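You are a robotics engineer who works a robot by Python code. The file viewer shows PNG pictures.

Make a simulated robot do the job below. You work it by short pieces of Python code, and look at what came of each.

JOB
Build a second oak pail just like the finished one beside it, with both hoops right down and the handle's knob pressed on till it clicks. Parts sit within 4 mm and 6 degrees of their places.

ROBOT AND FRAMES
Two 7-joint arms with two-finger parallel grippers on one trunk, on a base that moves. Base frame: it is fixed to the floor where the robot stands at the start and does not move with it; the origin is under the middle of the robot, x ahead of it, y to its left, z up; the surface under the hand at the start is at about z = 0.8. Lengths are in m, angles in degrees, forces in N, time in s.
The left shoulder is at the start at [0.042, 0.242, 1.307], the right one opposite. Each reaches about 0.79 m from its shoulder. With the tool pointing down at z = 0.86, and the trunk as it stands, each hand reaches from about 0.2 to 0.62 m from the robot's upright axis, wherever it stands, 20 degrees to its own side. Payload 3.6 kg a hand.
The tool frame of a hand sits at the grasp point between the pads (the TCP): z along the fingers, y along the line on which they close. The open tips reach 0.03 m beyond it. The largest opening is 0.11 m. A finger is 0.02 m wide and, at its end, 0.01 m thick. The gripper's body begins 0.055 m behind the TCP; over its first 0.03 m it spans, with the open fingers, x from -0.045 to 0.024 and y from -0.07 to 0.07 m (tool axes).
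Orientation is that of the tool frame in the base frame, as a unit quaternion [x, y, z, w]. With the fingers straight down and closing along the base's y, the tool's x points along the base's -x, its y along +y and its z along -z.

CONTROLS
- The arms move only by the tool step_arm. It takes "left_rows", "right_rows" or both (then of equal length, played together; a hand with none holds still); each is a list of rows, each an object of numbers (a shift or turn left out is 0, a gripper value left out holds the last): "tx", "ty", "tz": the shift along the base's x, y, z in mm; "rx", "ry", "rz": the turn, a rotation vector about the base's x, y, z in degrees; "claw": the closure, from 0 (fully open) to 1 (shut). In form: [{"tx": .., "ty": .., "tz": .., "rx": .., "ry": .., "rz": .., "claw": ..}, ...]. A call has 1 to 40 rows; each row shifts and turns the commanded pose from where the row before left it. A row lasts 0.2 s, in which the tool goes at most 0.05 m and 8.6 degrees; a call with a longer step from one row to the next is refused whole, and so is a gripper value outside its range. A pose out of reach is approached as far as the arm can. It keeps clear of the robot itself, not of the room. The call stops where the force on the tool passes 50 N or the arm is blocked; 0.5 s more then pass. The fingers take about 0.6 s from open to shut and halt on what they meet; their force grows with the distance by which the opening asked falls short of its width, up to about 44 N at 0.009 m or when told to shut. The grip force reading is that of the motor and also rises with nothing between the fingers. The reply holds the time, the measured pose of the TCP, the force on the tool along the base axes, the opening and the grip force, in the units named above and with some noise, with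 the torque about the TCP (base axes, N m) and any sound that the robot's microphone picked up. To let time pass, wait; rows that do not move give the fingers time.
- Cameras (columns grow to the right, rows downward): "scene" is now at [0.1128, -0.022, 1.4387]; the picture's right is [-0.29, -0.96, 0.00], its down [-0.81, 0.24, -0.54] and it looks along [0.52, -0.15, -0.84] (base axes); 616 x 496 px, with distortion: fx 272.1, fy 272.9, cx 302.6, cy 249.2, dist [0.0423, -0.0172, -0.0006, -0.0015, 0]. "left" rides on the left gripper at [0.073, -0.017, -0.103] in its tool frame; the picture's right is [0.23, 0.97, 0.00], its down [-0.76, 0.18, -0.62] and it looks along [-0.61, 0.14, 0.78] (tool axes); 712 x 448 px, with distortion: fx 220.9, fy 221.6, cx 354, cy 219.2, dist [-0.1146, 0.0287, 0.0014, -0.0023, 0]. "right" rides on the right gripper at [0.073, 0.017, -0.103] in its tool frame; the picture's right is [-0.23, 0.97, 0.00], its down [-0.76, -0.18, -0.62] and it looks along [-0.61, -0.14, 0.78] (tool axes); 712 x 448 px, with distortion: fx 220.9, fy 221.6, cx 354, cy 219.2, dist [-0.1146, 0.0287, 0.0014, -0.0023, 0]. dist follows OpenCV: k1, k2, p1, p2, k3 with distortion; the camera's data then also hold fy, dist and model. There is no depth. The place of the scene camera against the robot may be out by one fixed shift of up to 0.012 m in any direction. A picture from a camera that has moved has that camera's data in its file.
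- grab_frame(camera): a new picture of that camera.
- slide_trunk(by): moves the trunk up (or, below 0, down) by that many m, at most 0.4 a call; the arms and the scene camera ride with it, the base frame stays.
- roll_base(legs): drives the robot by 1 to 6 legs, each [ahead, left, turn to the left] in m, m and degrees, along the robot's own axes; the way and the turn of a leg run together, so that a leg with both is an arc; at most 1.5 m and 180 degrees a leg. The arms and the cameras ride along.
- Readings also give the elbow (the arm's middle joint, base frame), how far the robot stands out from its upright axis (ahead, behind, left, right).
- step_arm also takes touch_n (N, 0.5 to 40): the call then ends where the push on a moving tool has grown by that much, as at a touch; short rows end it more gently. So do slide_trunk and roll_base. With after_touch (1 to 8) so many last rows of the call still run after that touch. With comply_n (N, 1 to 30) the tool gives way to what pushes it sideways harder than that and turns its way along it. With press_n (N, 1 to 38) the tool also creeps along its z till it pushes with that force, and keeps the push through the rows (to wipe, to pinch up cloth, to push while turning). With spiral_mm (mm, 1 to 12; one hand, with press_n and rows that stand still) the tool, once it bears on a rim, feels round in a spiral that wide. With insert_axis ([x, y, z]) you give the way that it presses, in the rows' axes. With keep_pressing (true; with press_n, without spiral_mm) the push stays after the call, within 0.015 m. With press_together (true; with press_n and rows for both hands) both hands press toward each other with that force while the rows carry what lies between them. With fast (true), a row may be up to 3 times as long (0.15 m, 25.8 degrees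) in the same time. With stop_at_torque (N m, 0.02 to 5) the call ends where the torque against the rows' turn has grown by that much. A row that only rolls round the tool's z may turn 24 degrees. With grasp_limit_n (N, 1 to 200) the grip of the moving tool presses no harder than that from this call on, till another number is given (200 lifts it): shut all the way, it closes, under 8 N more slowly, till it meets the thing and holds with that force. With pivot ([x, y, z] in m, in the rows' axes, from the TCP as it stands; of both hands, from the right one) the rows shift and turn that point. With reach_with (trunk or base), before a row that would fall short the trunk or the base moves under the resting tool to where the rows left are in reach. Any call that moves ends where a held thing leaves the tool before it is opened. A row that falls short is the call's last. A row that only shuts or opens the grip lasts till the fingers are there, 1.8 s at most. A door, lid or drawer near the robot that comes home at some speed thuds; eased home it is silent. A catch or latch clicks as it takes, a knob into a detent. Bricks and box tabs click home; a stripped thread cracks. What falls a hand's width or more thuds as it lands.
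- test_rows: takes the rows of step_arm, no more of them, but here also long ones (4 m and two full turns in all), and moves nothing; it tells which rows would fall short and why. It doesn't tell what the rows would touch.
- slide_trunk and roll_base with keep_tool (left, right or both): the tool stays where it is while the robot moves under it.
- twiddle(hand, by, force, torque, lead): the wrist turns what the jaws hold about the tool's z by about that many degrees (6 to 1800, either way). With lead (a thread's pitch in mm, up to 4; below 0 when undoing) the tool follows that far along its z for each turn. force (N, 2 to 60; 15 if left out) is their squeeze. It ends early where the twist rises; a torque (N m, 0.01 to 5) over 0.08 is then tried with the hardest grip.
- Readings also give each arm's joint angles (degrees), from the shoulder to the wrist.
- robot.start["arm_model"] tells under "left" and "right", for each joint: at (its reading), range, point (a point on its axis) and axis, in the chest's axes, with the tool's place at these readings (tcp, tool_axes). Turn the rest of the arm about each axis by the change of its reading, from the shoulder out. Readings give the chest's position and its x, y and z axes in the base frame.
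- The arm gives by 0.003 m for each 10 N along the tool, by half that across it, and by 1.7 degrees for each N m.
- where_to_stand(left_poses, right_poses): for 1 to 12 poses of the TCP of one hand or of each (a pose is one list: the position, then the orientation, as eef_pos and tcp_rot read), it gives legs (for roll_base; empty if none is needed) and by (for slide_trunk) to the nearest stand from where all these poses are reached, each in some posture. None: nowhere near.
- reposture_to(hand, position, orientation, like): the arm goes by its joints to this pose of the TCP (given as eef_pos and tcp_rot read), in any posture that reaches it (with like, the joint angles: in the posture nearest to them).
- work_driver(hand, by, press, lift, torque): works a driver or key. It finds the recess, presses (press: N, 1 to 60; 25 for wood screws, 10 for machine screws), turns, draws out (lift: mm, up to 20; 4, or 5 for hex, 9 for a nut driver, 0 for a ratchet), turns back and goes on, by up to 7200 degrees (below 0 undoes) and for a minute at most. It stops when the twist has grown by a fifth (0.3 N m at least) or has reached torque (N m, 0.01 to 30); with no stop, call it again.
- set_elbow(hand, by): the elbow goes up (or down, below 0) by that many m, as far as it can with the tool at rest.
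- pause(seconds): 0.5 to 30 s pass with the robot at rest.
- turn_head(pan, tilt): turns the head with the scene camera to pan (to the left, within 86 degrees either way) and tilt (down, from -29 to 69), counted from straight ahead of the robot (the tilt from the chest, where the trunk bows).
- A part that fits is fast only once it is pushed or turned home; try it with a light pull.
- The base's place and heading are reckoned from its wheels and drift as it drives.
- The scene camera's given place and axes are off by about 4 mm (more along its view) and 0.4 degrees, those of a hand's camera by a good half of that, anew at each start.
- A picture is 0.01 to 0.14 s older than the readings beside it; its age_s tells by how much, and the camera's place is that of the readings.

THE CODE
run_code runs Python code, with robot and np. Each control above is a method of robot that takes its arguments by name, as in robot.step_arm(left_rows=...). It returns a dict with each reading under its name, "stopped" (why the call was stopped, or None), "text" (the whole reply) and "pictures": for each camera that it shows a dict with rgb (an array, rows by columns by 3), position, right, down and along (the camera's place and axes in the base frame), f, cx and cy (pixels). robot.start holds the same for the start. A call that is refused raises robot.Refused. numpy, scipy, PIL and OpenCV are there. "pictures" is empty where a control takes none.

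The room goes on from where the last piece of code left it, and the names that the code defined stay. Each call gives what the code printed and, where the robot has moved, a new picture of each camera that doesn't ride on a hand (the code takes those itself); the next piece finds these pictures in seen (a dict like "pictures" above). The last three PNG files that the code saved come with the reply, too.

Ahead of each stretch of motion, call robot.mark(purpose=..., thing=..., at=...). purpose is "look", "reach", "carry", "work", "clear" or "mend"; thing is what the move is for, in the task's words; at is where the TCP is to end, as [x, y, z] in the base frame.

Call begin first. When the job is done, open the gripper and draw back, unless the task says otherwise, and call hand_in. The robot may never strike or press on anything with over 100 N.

Request:
begin()

```text
The code runs in /workdir/runs/start0.
t: 0.0
left_eef_pos: [0.4134, 0.0042, 1.1078]
left_tcp_rot: [0.001, 1.0, 0.0, 0.0]
left_ft_force: [0.0, -0.6, 1.4]
left_torque: [0.01, -0.02, -0.01]
left_grip_width: 0.1102
left_gripper_force: 0.0
left_joint angles: [98.5, 13.3, -97.3, 97.6, 124.9, -100.2, 114.7]
left_elbow: [0.3514, 0.2851, 1.3275]
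right_eef_pos: [0.433, -0.3721, 1.1179]
right_tcp_rot: [0.0, 1.0, 0.0, 0.0]
right_ft_force: [0.4, -0.4, -0.2]
right_torque: [-0.02, 0.0, 0.0]
right_grip_width: 0.11
right_gripper_force: 0.1
right_joint angles: [65.9, -23.5, 54.6, 105.4, 38.6, 161.8, 39.0]
right_elbow: [0.3108, -0.1407, 1.1843]
trunk travel left (down, up): [-0.421, 0.342]
robot x, y, heading: [0.0012, 0.0017, 0.0]
stands out: [0.49, 0.276, 0.341, 0.442]
chest position: [0.0229, -0.0003, 1.3078]
chest axes: [[0.9981, 0.0, -0.0614], [0.0, 1.0, 0.0001], [0.0614, -0.0001, 0.9981]]
head pan, tilt: [-16.6, 57.2]
at 0 s; pictures: scene
```

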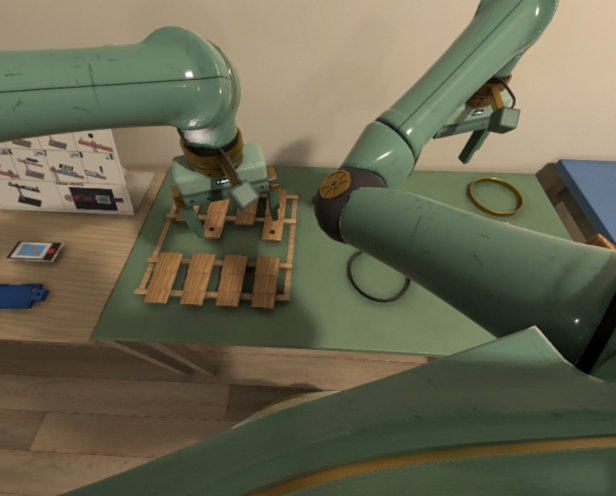

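```python
from PIL import Image
import cv2
print(robot.start.keys())
print(robot.start['text'])
for c in ['scene','left','right']:
    r=robot.grab_frame(camera=c)
    p=r['pictures'][c]
    print({k:v for k,v in p.items() if k!='rgb'})
    im=Image.fromarray(p['rgb']); im=im.resize((im.width*2,im.height*2),Image.LANCZOS); im.save(c+'.png')
print(robot.start['arm_model'])
```

```text
dict_keys(['stopped', 'text', 't', 'left_eef_pos', 'left_tcp_rot', 'left_ft_force', 'left_torque', 'left_grip_width', 'left_gripper_force', 'left_joint angles', 'left_elbow', 'right_eef_pos', 'right_tcp_rot', 'right_ft_force', 'right_torque', 'right_grip_width', 'right_gripper_force', 'right_joint angles', 'right_elbow', 'trunk travel left (down, up)', 'robot x, y, heading', 'stands out', 'chest position', 'chest axes', 'head pan, tilt', 'pictures', 'arm_model'])
t: 0.0
left_eef_pos: [0.4134, 0.0042, 1.1078]
left_tcp_rot: [0.001, 1.0, 0.0, 0.0]
left_ft_force: [0.0, -0.6, 1.4]
left_torque: [0.01, -0.02, -0.01]
left_grip_width: 0.1102
left_gripper_force: 0.0
left_joint angles: [98.5, 13.3, -97.3, 97.6, 124.9, -100.2, 114.7]
left_elbow: [0.3514, 0.2851, 1.3275]
right_eef_pos: [0.433, -0.3721, 1.1179]
right_tcp_rot: [0.0, 1.0, 0.0, 0.0]
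right_ft_force: [0.4, -0.4, -0.2]
right_torque: [-0.02, 0.0, 0.0]
right_grip_width: 0.11
right_gripper_force: 0.1
right_joint angles: [65.9, -23.5, 54.6, 105.4, 38.6, 161.8, 39.0]
right_elbow: [0.3108, -0.1407, 1.1843]
trunk travel left (down, up): [-0.421, 0.342]
robot x, y, heading: [0.0012, 0.0017, 0.0]
stands out: [0.49, 0.276, 0.341, 0.442]
chest position: [0.0229, -0.0003, 1.3078]
chest axes: [[0.9981, 0.0, -0.0614], [0.0, 1.0, 0.0001], [0.0614, -0.0001, 0.9981]]
head pan, tilt: [-16.6, 57.2]
{'position': array([ 0.1128, -0.022 ,  1.4387]), 'right': array([-2.857e-01, -9.583e-01,  1.000e-04]), 'down': array([-0.8056,  0.2401, -0.5416]), 'along': array([ 0.519 , -0.1548, -0.8406]), 'f': 272.1, 'cx': 302.6, 'cy': 249.2, 'fy': 272.9, 'dist': array([ 0.0423, -0.0172, -0.0006, -0.0015,  0.    ]), 'model': 'radial', 'age_s': 0.113}
{'position': array([ 0.3402, -0.0143,  1.2099]), 'right': array([-2.268e-01,  9.740e-01,  8.000e-04]), 'down': array([0.7629, 0.1771, 0.6219]), 'along': array([ 0.6055,  0.1417, -0.7831]), 'f': 220.9, 'cx': 354.0, 'cy': 219.2, 'fy': 221.6, 'dist': array([-0.1146,  0.0287,  0.0014, -0.0023,  0.    ]), 'model': 'radial', 'age_s': 0.083}
{'position': array([ 0.3586, -0.3543,  1.2219]), 'right': array([2.268e-01, 9.739e-01, 1.000e-04]), 'down': array([ 0.7604, -0.1772,  0.6248]), 'along': array([ 0.6085, -0.1416, -0.7808]), 'f': 220.9, 'cx': 354.0, 'cy': 219.2, 'fy': 221.6, 'dist': array([-0.1146,  0.0287,  0.0014, -0.0023,  0.    ]), 'model': 'radial', 'age_s': 0.089}
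{'left': {'at': [98.46, 13.26, -97.31, 97.55, 124.91, -100.24, 114.7], 'range': [[-66.0, 170.0], [-23.0, 147.0], [-147.0, 147.0], [2.0, 144.0], [-164.0, 164.0], [-164.0, 164.0], [-172.0, 172.0]], 'point': [[0.0193, 0.1737, 0.0002], [0.0193, 0.2418, 0.0002], [0.1094, 0.2632, 0.0137], [0.3268, 0.2852, 0.0424], [0.3662, 0.1971, 0.036], [0.3887, 0.0038, 0.0144], [0.3921, 0.0038, -0.0405]], 'axis': [[0.0, -1.0, 0.0001], [-0.1477, 0.0001, 0.989], [-0.9627, -0.2293, -0.1437], [0.1176, 0.1238, -0.9853], [-0.1151, 0.9872, 0.1103], [-0.8163, 0.3611, 0.4508], [-0.0616, -0.0003, 0.9981]], 'slides': [False, False, False, False, False, False, False], 'tcp': [0.4004, 0.0038, -0.1752], 'tool_axes': [[-0.9981, -0.0008, -0.0616], [-0.0008, 1.0, 0.0002], [0.0616, 0.0003, -0.9981]]}, 'right': {'at': [65.86, -23.48, 54.62, 105.37, 38.57, 161.76, 39.04], 'range': [[-66.0, 170.0], [-23.0, 147.0], [-147.0, 147.0], [2.0, 144.0], [-164.0, 164.0], [-164.0, 164.0], [-172.0, 172.0]], 'point': [[0.0193, -0.1736, 0.0002], [0.0193, -0.2416, 0.0002], [0.0977, -0.2043, -0.0348], [0.2961, -0.1391, -0.1051], [0.3506, -0.2099, -0.0683], [0.4079, -0.3718, 0.0259], [0.4113, -0.3718, -0.029]], 'axis': [[0.0, -1.0, 0.0001], [-0.4086, 0.0, -0.9127], [0.8371, 0.3985, -0.3747], [-0.1225, -0.5311, -0.8384], [0.2922, -0.8266, 0.481], [0.5753, -0.6726, -0.4655], [0.0619, 0.0, -0.9981]], 'slides': [False, False, False, False, False, False, False], 'tcp': [0.4196, -0.3717, -0.1637], 'tool_axes': [[-0.9981, 0.0, -0.0619], [0.0, 1.0, 0.0], [0.0619, 0.0, -0.9981]]}}
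at 0 s; pictures: scene.png, left.png, right.png
```

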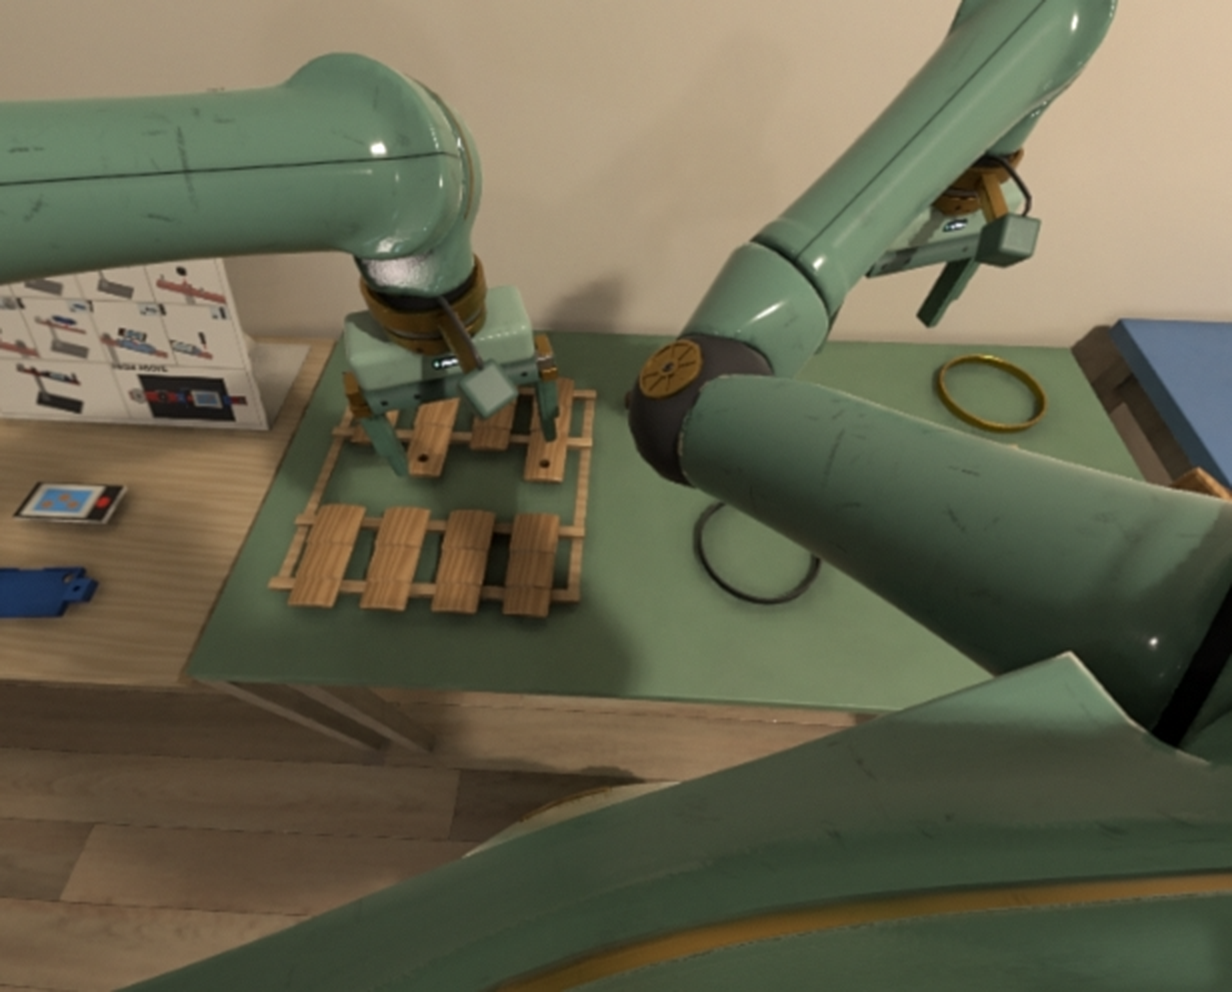

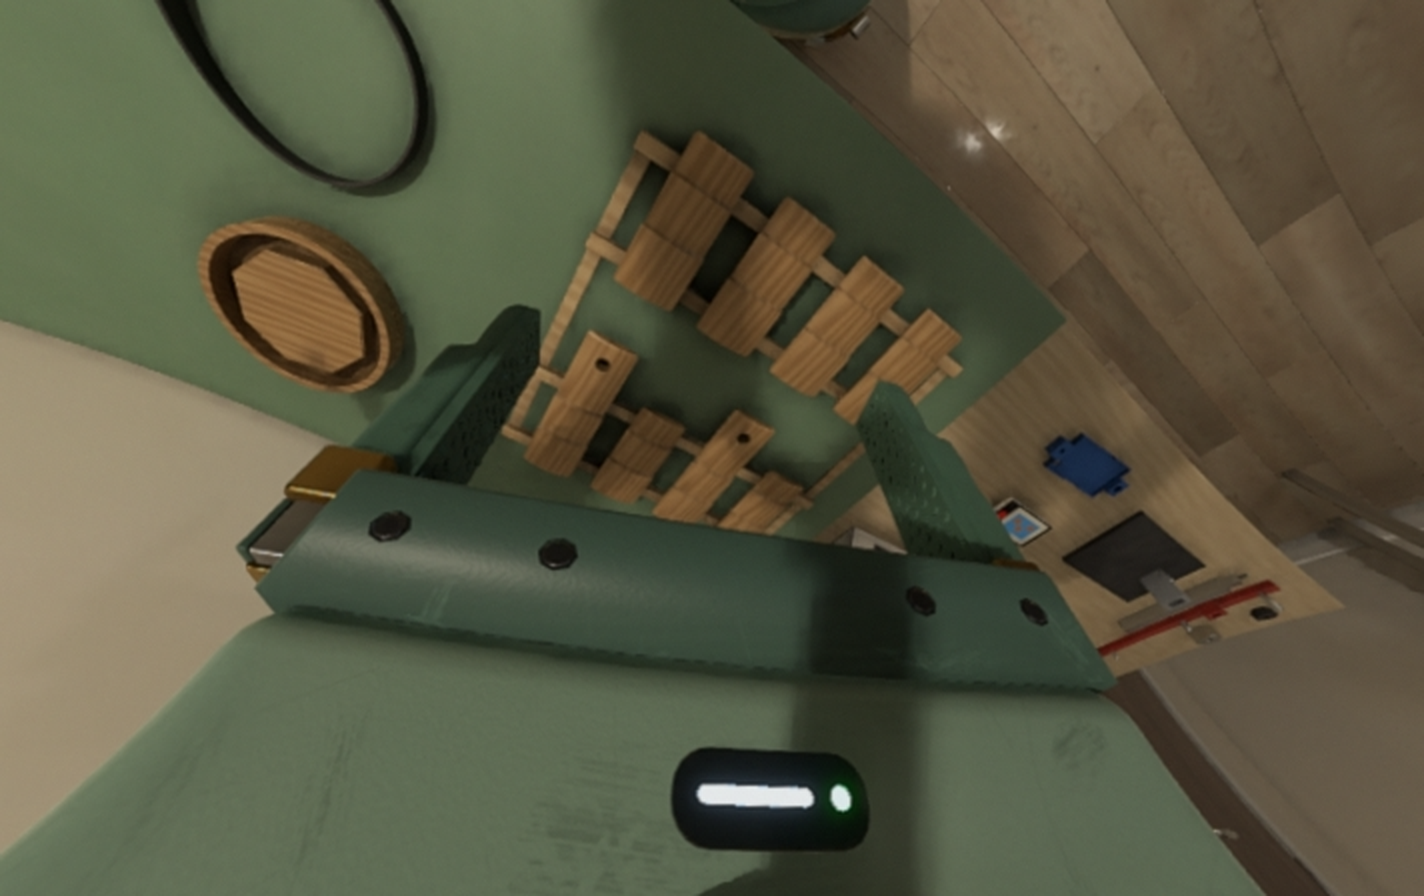

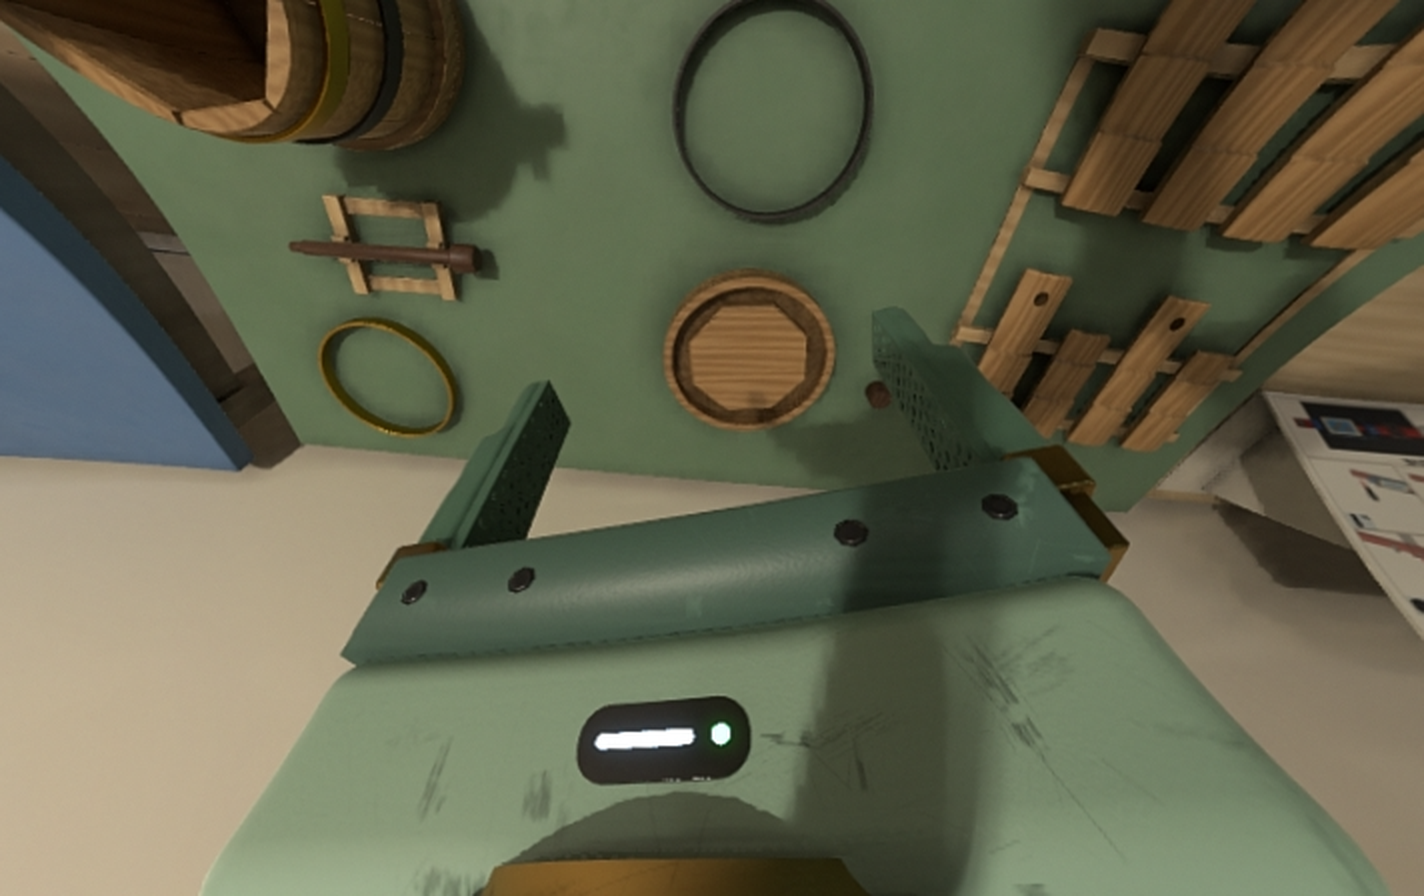

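```python
from scipy.spatial.transform import Rotation as Rot
def KD(p):
    return np.array([[p['f'],0,p['cx']],[0,p.get('fy',p['f']),p['cy']],[0,0,1.]]), np.array(p.get('dist',np.zeros(5)),float)
def Rc(p): return np.array([p['right'],p['down'],p['along']],float)
def proj(p,P):
    P=np.atleast_2d(np.array(P,float)); q=(P-np.array(p['position']))@Rc(p).T
    K,d=KD(p); x=q[:,0]/q[:,2]; y=q[:,1]/q[:,2]; r2=x*x+y*y
    s=1+d[0]*r2+d[1]*r2**2+d[4]*r2**3
    xd=x*s+2*d[2]*x*y+d[3]*(r2+2*x*x); yd=y*s+d[2]*(r2+2*y*y)+2*d[3]*x*y
    uv=np.stack([K[0,0]*xd+K[0,2],K[1,1]*yd+K[1,2]],1)
    uv[(q[:,2]<=0.001)|(r2>(5 if d[0]<0 else 3))]=-1e4
    return uv
def ray(p,uv):
    uv=np.atleast_2d(np.array(uv,float)); K,d=KD(p)
    n=cv2.undistortPointsIter(uv.reshape(-1,1,2),K,d,None,None,(3,100,1e-9)).reshape(-1,2)
    v=np.c_[n,np.ones(len(n))]@Rc(p); return v/np.linalg.norm(v,axis=1,keepdims=True)
def onz(p,uv,z):
    v=ray(p,uv); o=np.array(p['position']); return o+v*((z-o[2])/v[:,2])[:,None]
def tri(obs):
    A=np.zeros((3,3));b=np.zeros(3)
    for p,uv in obs:
        v=ray(p,uv)[0]; M=np.eye(3)-np.outer(v,v); A+=M; b+=M@np.array(p['position'])
    X=np.linalg.solve(A,b)
    return X,[float(np.linalg.norm(proj(p,X)[0]-uv)) for p,uv in obs]
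def ortho(p,z,xr,yr,res=0.001,grid=0.05):
    # image up = +x, image left = +y
    xs=np.arange(xr[1],xr[0],-res); ys=np.arange(yr[1],yr[0],-res)
    X,Y=np.meshgrid(xs,ys,indexing='ij')
    uv=proj(p,np.c_[X.ravel(),Y.ravel(),np.full(X.size,z)]).astype(np.float32)
    im=cv2.remap(p['rgb'],uv[:,0].reshape(X.shape),uv[:,1].reshape(X.shape),cv2.INTER_CUBIC)
    im=np.ascontiguousarray(im)
    if grid:
        ov=im.copy()
        for x in np.arange(np.ceil(xr[0]/grid)*grid,xr[1],grid):
            r=int(round((xr[1]-x)/res)); cv2.line(ov,(0,r),(im.shape[1],r),(255,255,255),1); cv2.putText(im,'%.2f'%x,(2,r-2),0,0.4,(255,255,0),1);cv2.putText(ov,'%.2f'%x,(2,r-2),0,0.4,(255,255,0),1)
        for y in np.arange(np.ceil(yr[0]/grid)*grid,yr[1],grid):
            c=int(round((yr[1]-y)/res)); cv2.line(ov,(c,0),(c,im.shape[0]),(255,255,255),1); cv2.putText(im,'%.2f'%y,(c+2,12),0,0.4,(255,255,0),1);cv2.putText(ov,'%.2f'%y,(c+2,12),0,0.4,(255,255,0),1)
        im=cv2.addWeighted(im,0.75,ov,0.25,0)
    return im
def save(im,name): Image.fromarray(im).save(name)
def grab(c): return robot.grab_frame(camera=c)['pictures'][c]
def crop(p,u0,v0,u1,v1,s=5,name=None,gain=1.0,tick=10):
    rgb=p['rgb'] if isinstance(p,dict) else p
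    im=cv2.resize(rgb[v0:v1,u0:u1],None,fx=s,fy=s,interpolation=cv2.INTER_CUBIC)
    im=np.clip(im.astype(float)*gain,0,255).astype(np.uint8)
    for u in range((u0//tick+1)*tick,u1,tick):
        c=int((u-u0+.5)*s); cv2.line(im,(c,0),(c,6),(255,255,0),1)
        if u%(2*tick)==0: cv2.putText(im,str(u),(c-12,18),0,0.4,(255,255,0),1)
    for v in range((v0//tick+1)*tick,v1,tick):
        r=int((v-v0+.5)*s); cv2.line(im,(0,r),(6,r),(255,255,0),1)
        if v%(2*tick)==0: cv2.putText(im,str(v),(8,r+4),0,0.4,(255,255,0),1)
    if name: save(im,name)
    return im
def gavg(c,n=6):
    ps=[grab(c) for _ in range(n)]
    p=dict(ps[-1]); p['rgb']=np.mean([q['rgb'].astype(float) for q in ps],0).round().astype(np.uint8)
    for k in ['position','right','down','along']: p[k]=np.mean([q[k] for q in ps],0)
    return p
S0=gavg('scene');L0=gavg('left');R0=gavg('right')
save(ortho(S0,0.8,(0.15,0.8),(-0.8,0.3),0.001),'a.png')
save(ortho(L0,0.8,(0.15,0.8),(-0.8,0.3),0.001),'b.png')
save(ortho(R0,0.8,(0.15,0.8),(-0.8,0.3),0.001),'c.png')
print(robot.grab_frame(camera='left')['text'])
```

```text
taken
at 0 s; pictures: a.png, b.png, c.png
```

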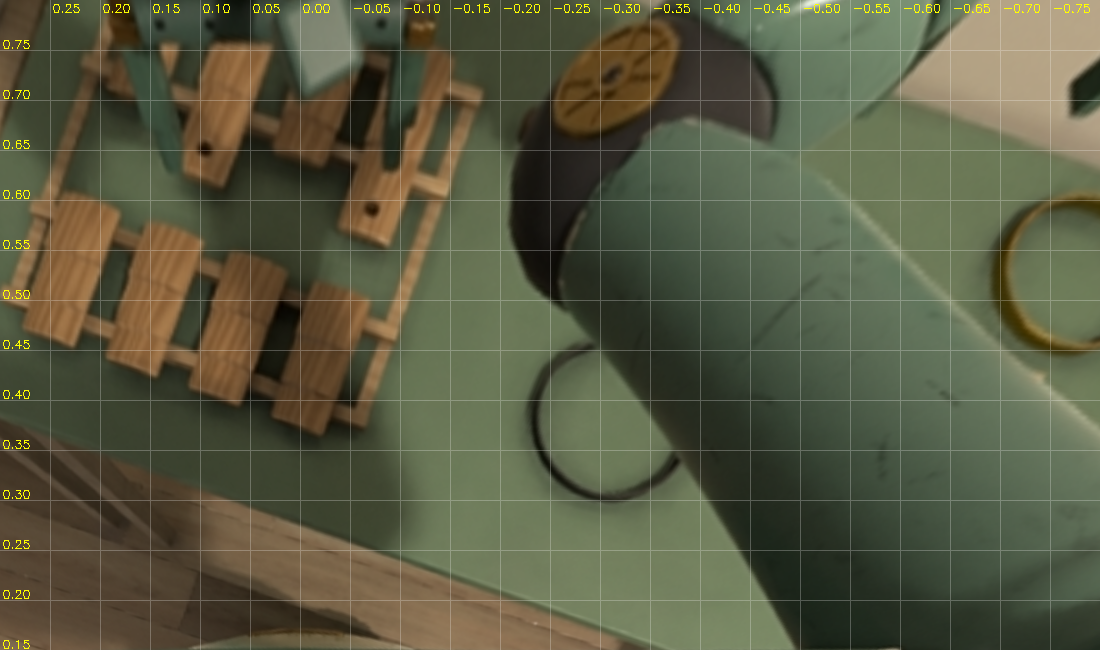

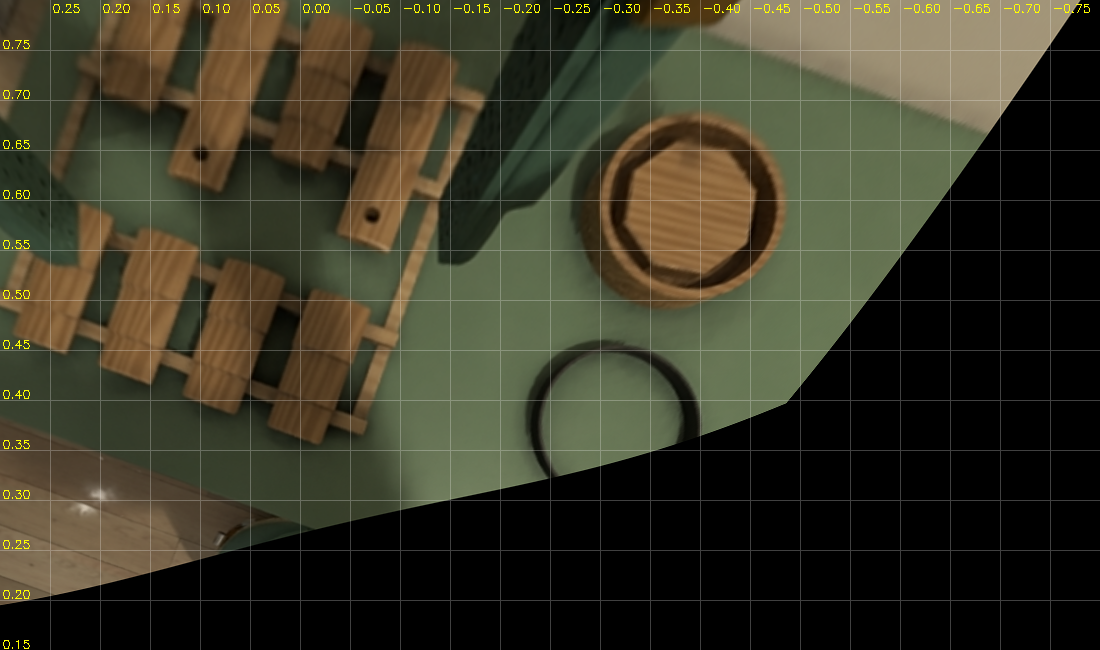

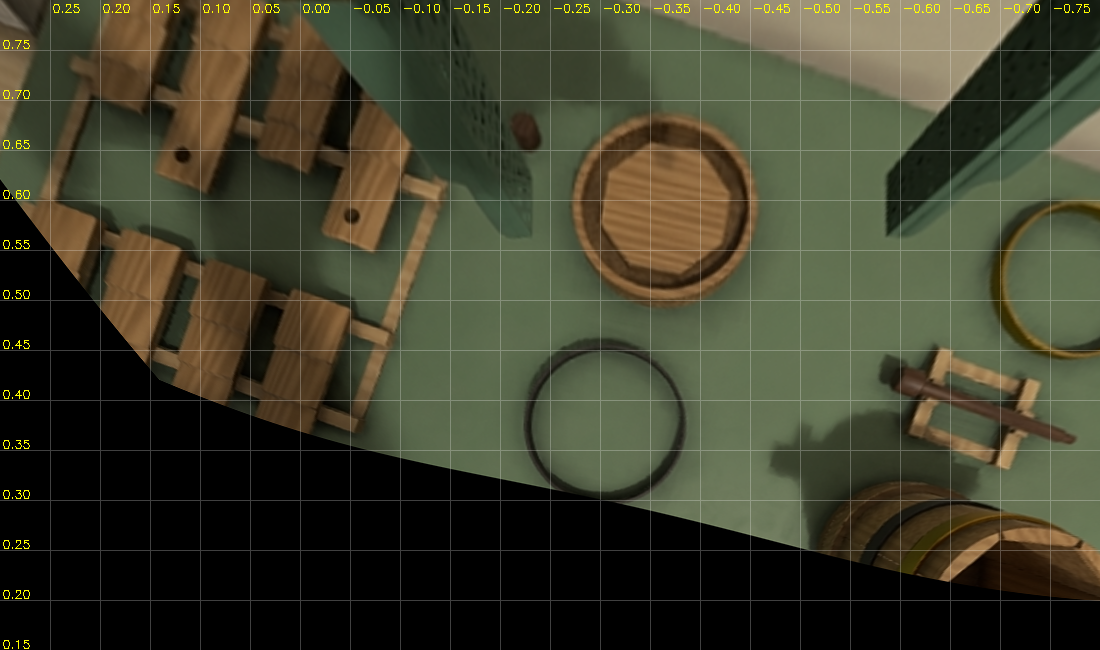

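```python
crop(R0,310,115,460,235,7,'a.png',1.4)
crop(R0,110,60,290,240,6,'b.png',1.4)
crop(L0,240,50,500,280,5,'c.png',1.5)
```

```text
at 0 s; pictures: a.png, b.png, c.png
```

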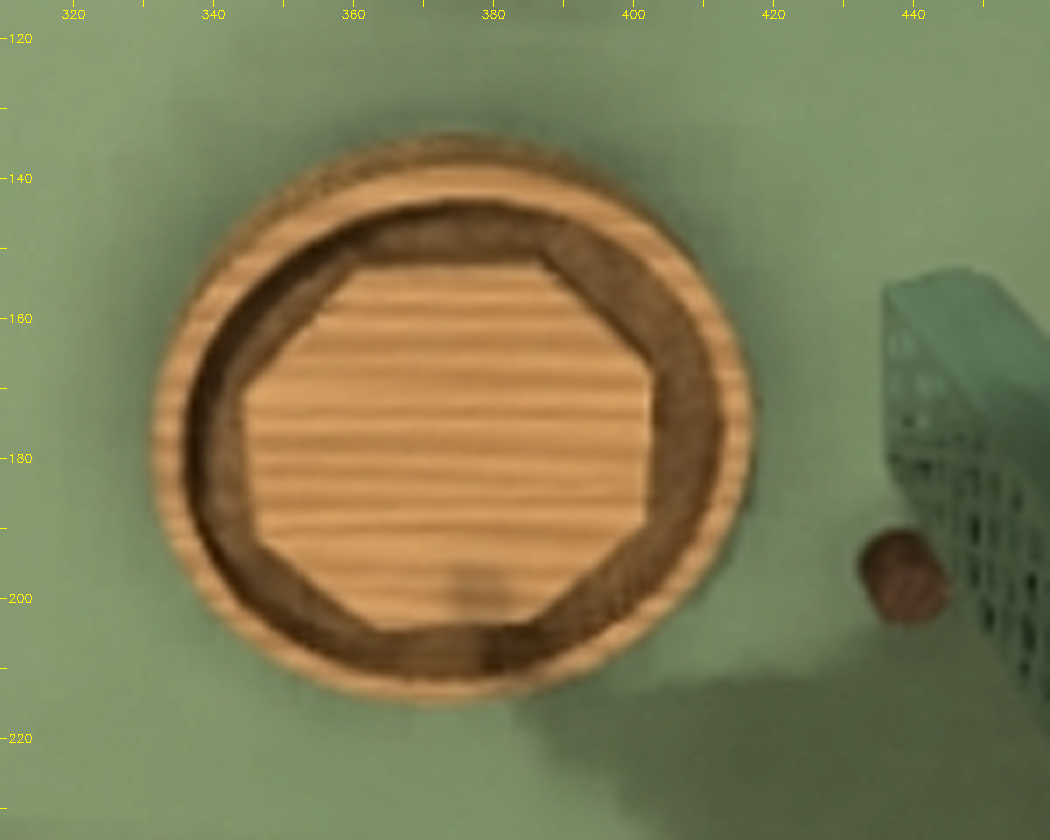

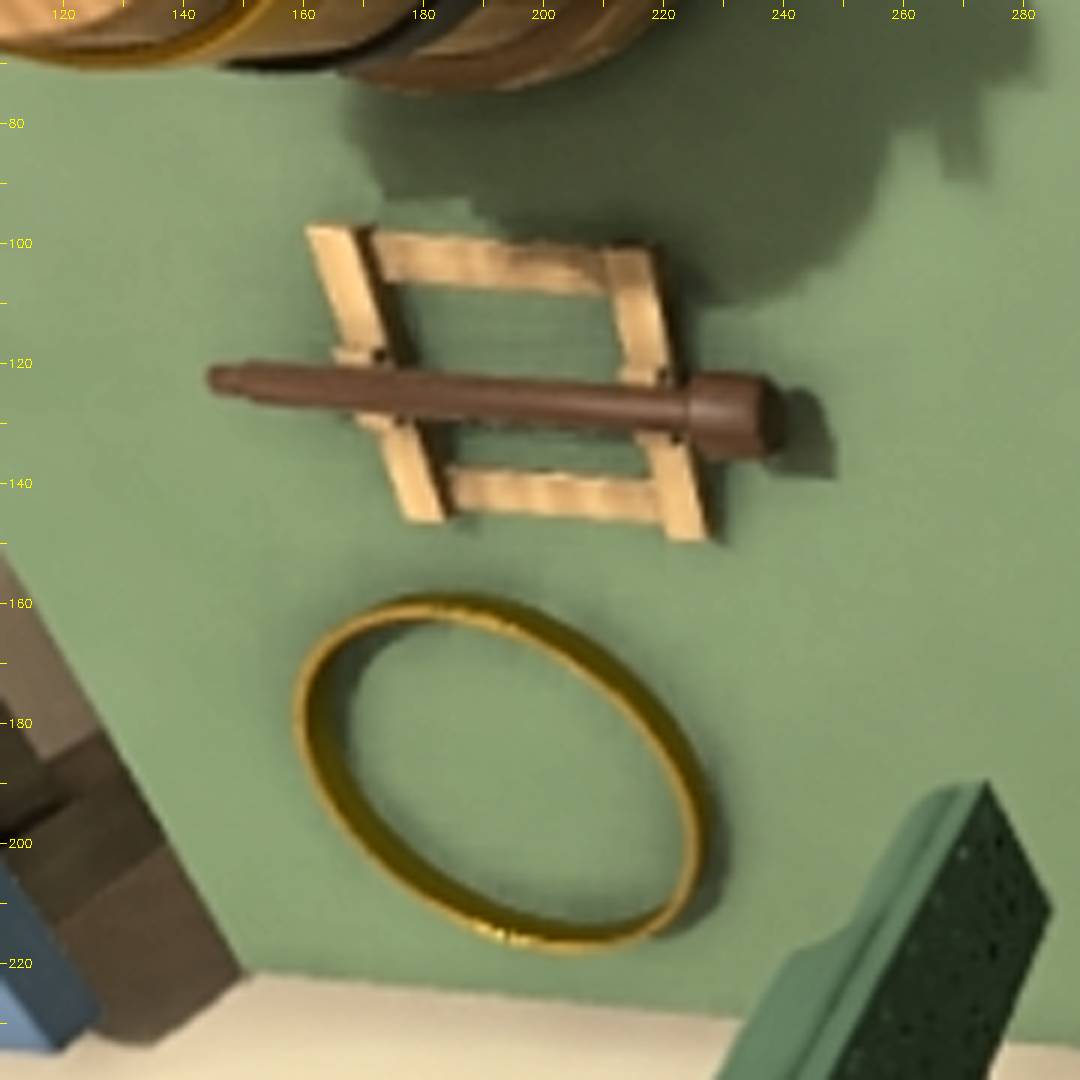

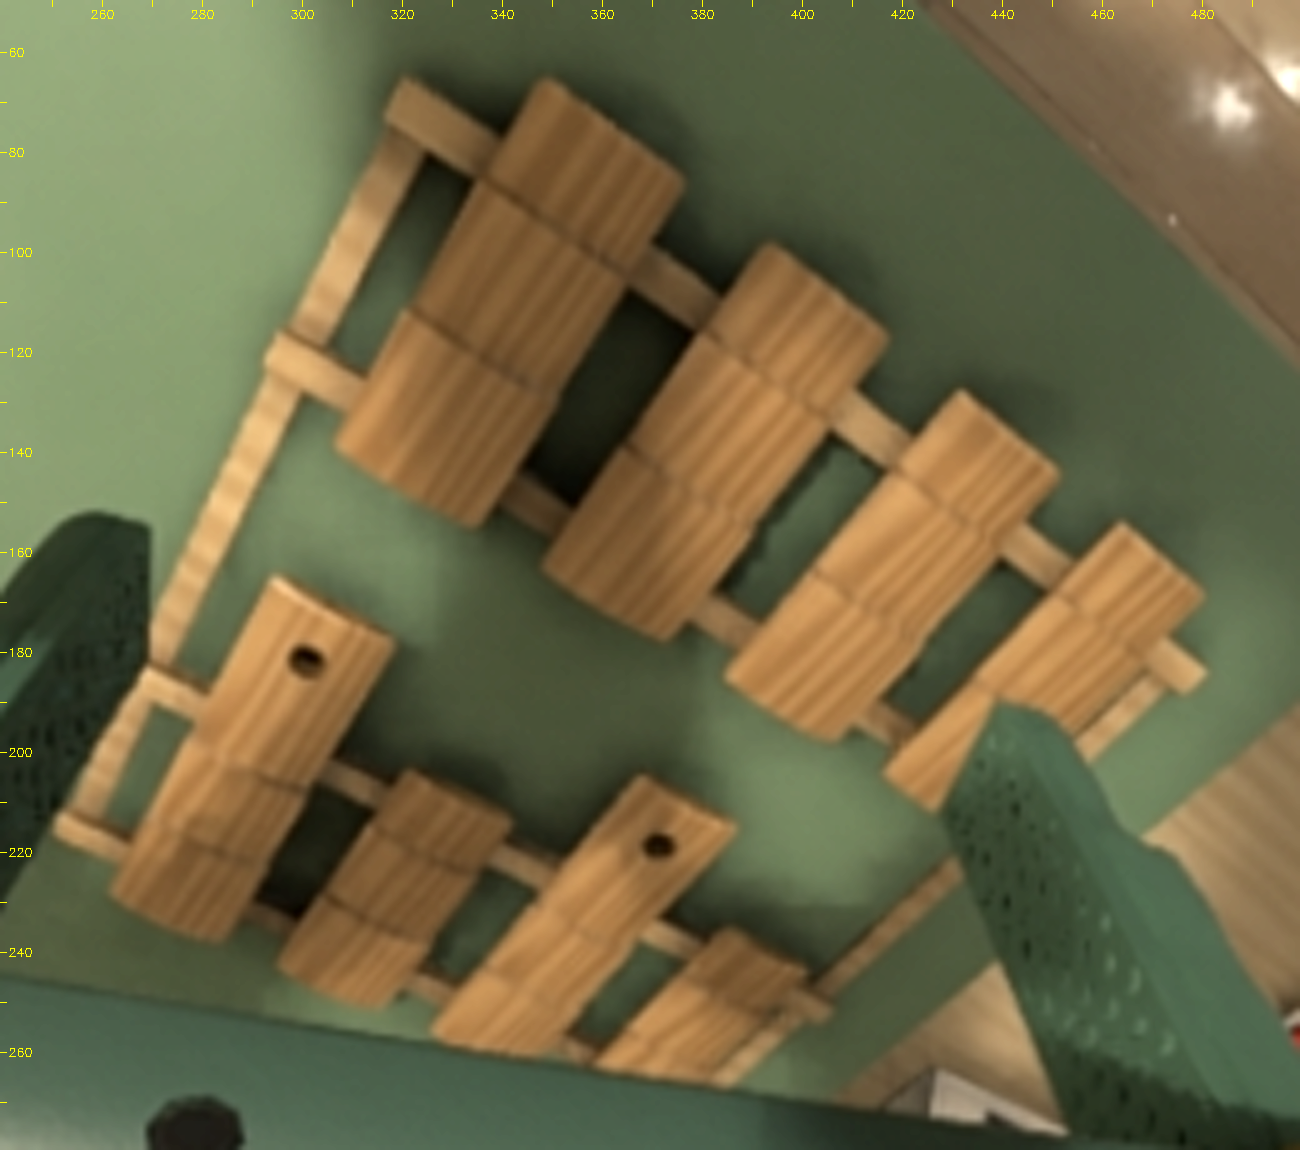

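```python
crop(R0,460,0,712,240,5,'a.png',1.5)
crop(L0,85,95,215,210,8,'b.png',1.4)
crop(S0,125,180,310,320,7,'c.png',1.3)
def Q(yaw): return (Rot.from_euler('z',yaw,degrees=True)*Rot.from_quat([0,1,0,0])).as_quat().tolist()
for P in ([0.635,-0.38,0.935],[0.635,-0.38,1.0],[0.52,-0.72,0.83]):
    r=robot.where_to_stand(right_poses=[P+Q(-15)]); print(P,r['text'])
for P in ([0.72,0.15,0.85],[0.66,-0.225,0.835],[0.60,-0.28,0.87]):
    r=robot.where_to_stand(left_poses=[P+Q(-18)]); print(P,r['text'])
r=robot.where_to_stand(left_poses=[[0.72,0.15,0.85]+Q(-18),[0.42,0.0,0.85]+Q(-18)],right_poses=[[0.635,-0.38,0.935]+Q(-15),[0.45,-0.2,1.0]+Q(-15)]); print(r)
```

```text
[0.635, -0.38, 0.935] legs: [[0.075, 0.0, 0.0]]
by: -0.2
[0.635, -0.38, 1.0] legs: [[0.15, 0.0, 0.0]]
by: 0.0
[0.52, -0.72, 0.83] legs: [[0.075, -0.15, 0.0]]
by: -0.2
[0.72, 0.15, 0.85] legs: [[0.15, 0.0, 0.0], [0.0, 0.0, -15.0]]
by: -0.1
[0.66, -0.225, 0.835] legs: [[0.075, -0.15, 0.0], [0.0, 0.0, -30.0]]
by: -0.2
[0.6, -0.28, 0.87] legs: [[0.075, -0.075, 0.0], [0.0, 0.0, -30.0]]
by: -0.2
{'stopped': None, 'text': 'legs: [[0.15, -0.075, 0.0], [0.0, 0.0, -15.0]]\nby: -0.1', 'legs': [[0.15, -0.075, 0.0], [0.0, 0.0, -15.0]], 'by': -0.1, 'pictures': {}}
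at 0 s; pictures: scene, a.png, b.png, c.png
```

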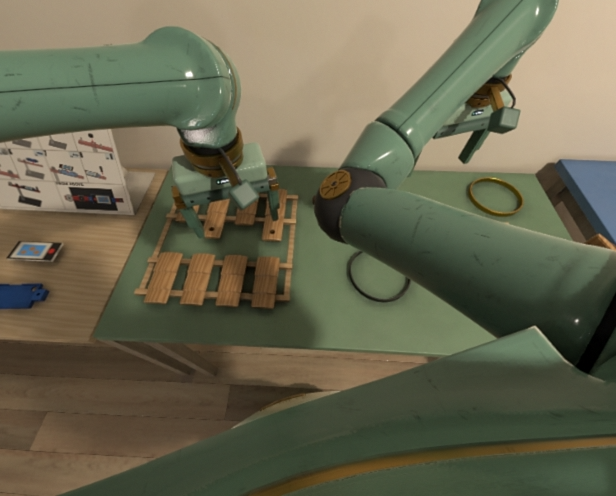

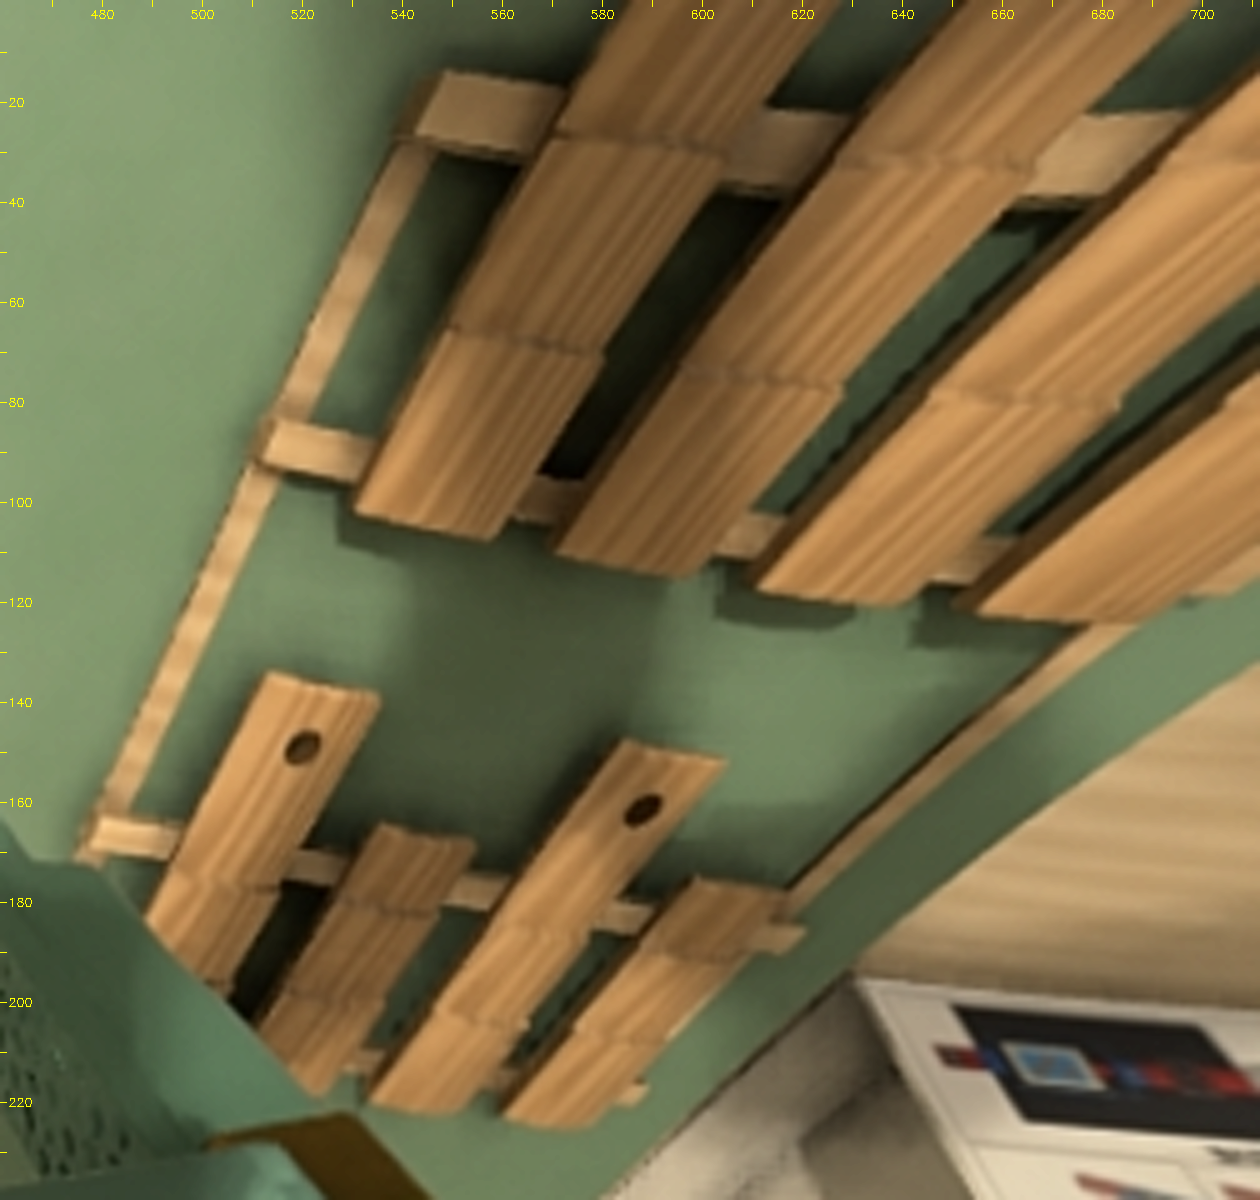

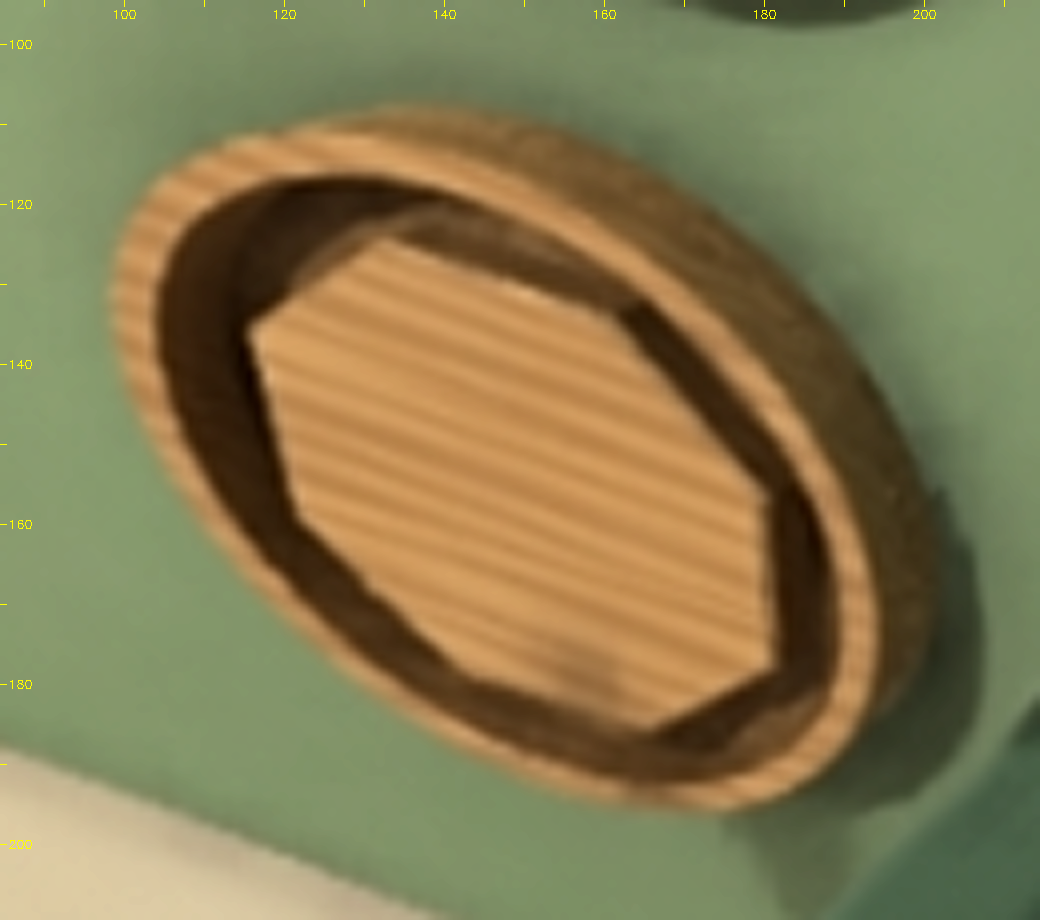

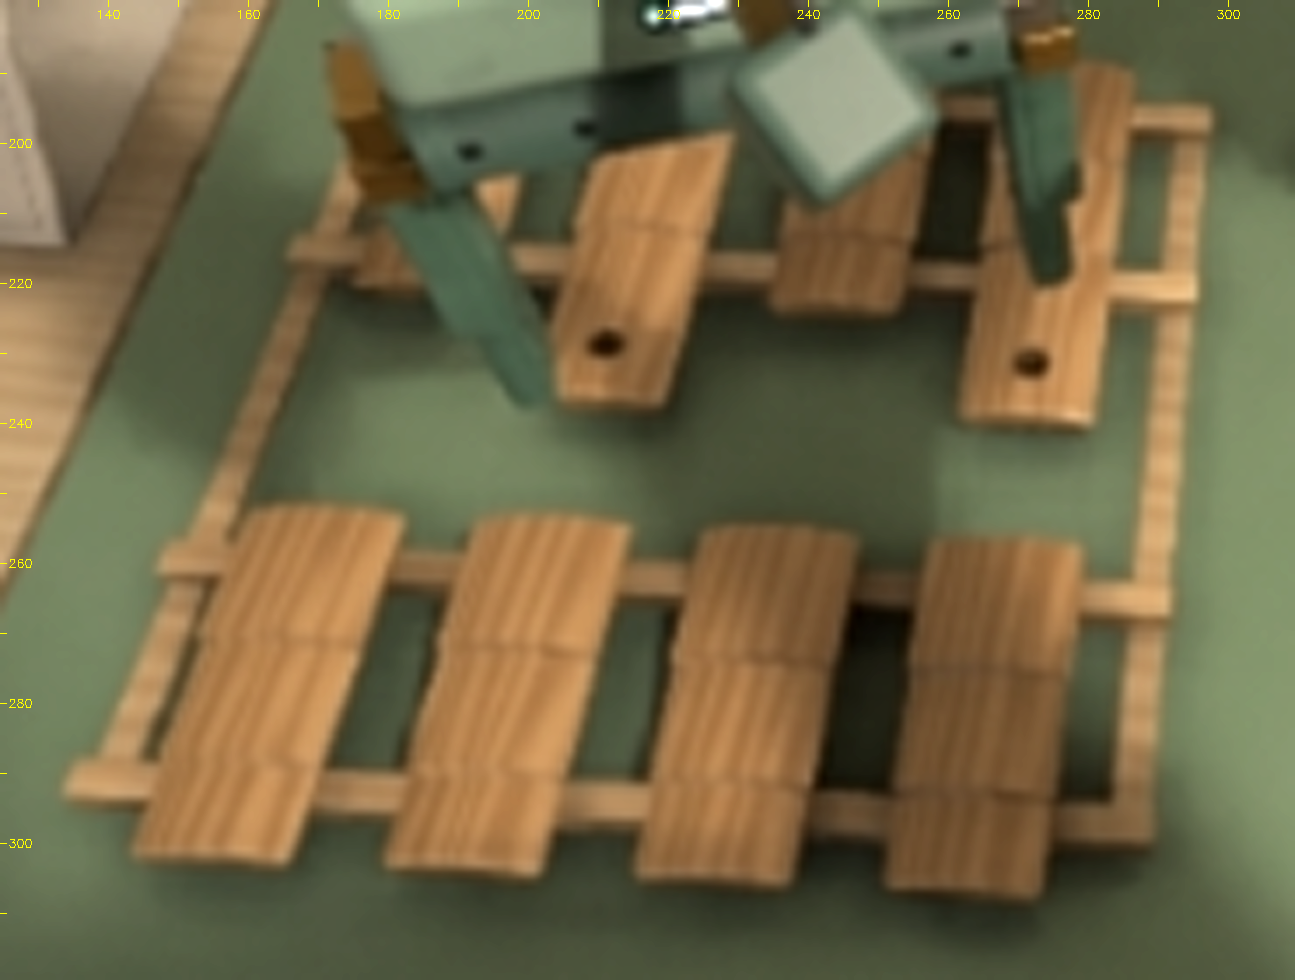

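```python
oR=[(360.5,152.8),(386.6,151.9),(402.6,167.1),(401.8,188.8),(385.9,203.5),(363.5,204.6),(346.1,191.4),(344.2,170.5)]
oL=[(132.4,124.3),(161.1,134.1),(180,156.4),(181.4,177.5),(165.5,185.8),(143.3,179.3),(121.8,159.3),(115.8,135.5)]
np.set_printoptions(precision=4,suppress=True,linewidth=160)
O=[]
for a,b in zip(oR,oL):
    X,e=tri([(R0,a),(L0,b)]); O.append(X); print(X,np.round(e,2))
O=np.array(O); c=O.mean(0); print(c, np.linalg.norm(O-c,axis=1), np.degrees(np.arctan2(*(O-c)[:,1::-1].T))%45)
print('holes')
print(tri([(R0,(520.1,149)),(L0,(300.9,181.8)),(S0,(271.8,231.3))]))
print(tri([(R0,(588.2,161.6)),(L0,(371.3,218.8)),(S0,(211.1,228.6))]))
print(tri([(R0,(520.1,149)),(L0,(300.9,181.8))]))
print(tri([(R0,(588.2,161.6)),(L0,(371.3,218.8))]))
print('stave corners')
print(tri([(R0,(530.5,101.8)),(L0,(306.3,138.5))]))
print(tri([(R0,(558,107.5)),(L0,(335,155.5))]))
print(tri([(R0,(513,133.5)),(L0,(294.5,164.3))]))
print(tri([(R0,(535.5,138)),(L0,(318.5,177))]))
print('rail'); print(tri([(R0,(548.3,13.8)),(L0,(321,64.6))]));print(tri([(R0,(511.5,91.5)),(L0,(292.3,123))]))
```

```text
[ 0.5148 -0.3782  0.8271] [0.21 0.21]
[ 0.5237 -0.3303  0.8266] [0.3  0.29]
[ 0.5619 -0.3041  0.8265] [0.05 0.07]
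[ 0.6091 -0.3109  0.8283] [0.15 0.14]
[ 0.6349 -0.3486  0.8322] [0.4 0.4]
[ 0.6301 -0.3964  0.8289] [0.08 0.08]
[ 0.5901 -0.4249  0.8286] [0.2  0.23]
[ 0.5425 -0.4168  0.828 ] [0.25 0.26]
[ 0.5759 -0.3638  0.8283] [0.0628 0.062  0.0613 0.0624 0.0611 0.0632 0.0628 0.0627] [13.2861 12.3415 13.1694 12.8626 14.4214 13.9594 13.1226 12.7755]
holes
(array([ 0.5711, -0.0689,  0.825 ]), [0.28609611295602366, 0.6641354272356199, 0.6220462308241137])
(array([0.6296, 0.0919, 0.824 ]), [0.33031695827545887, 0.5511027103986714, 0.547211848630515])
(array([ 0.5711, -0.0684,  0.8234]), [0.16863397678462322, 0.14685195946852117])
(array([0.6303, 0.0934, 0.8219]), [0.023824099825958973, 0.016728763804930373])
stave corners
(array([ 0.4829, -0.067 ,  0.8234]), [0.6810266544285236, 0.631978799477649])
(array([ 0.5029, -0.012 ,  0.8224]), [0.32532821588988897, 0.2835591568852468])
(array([ 0.5393, -0.0849,  0.817 ]), [0.15599309983821075, 0.13240279395537538])
(array([ 0.5568, -0.036 ,  0.8166]), [0.24815530972487343, 0.2212914987304477])
rail
(array([ 0.3662, -0.0602,  0.8086]), [1.5496714137739573, 1.1094662064113163])
(array([ 0.4642, -0.0961,  0.8102]), [0.15658789837176332, 0.12544196308014147])
at 0 s; pictures: none, as the robot has not moved
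```

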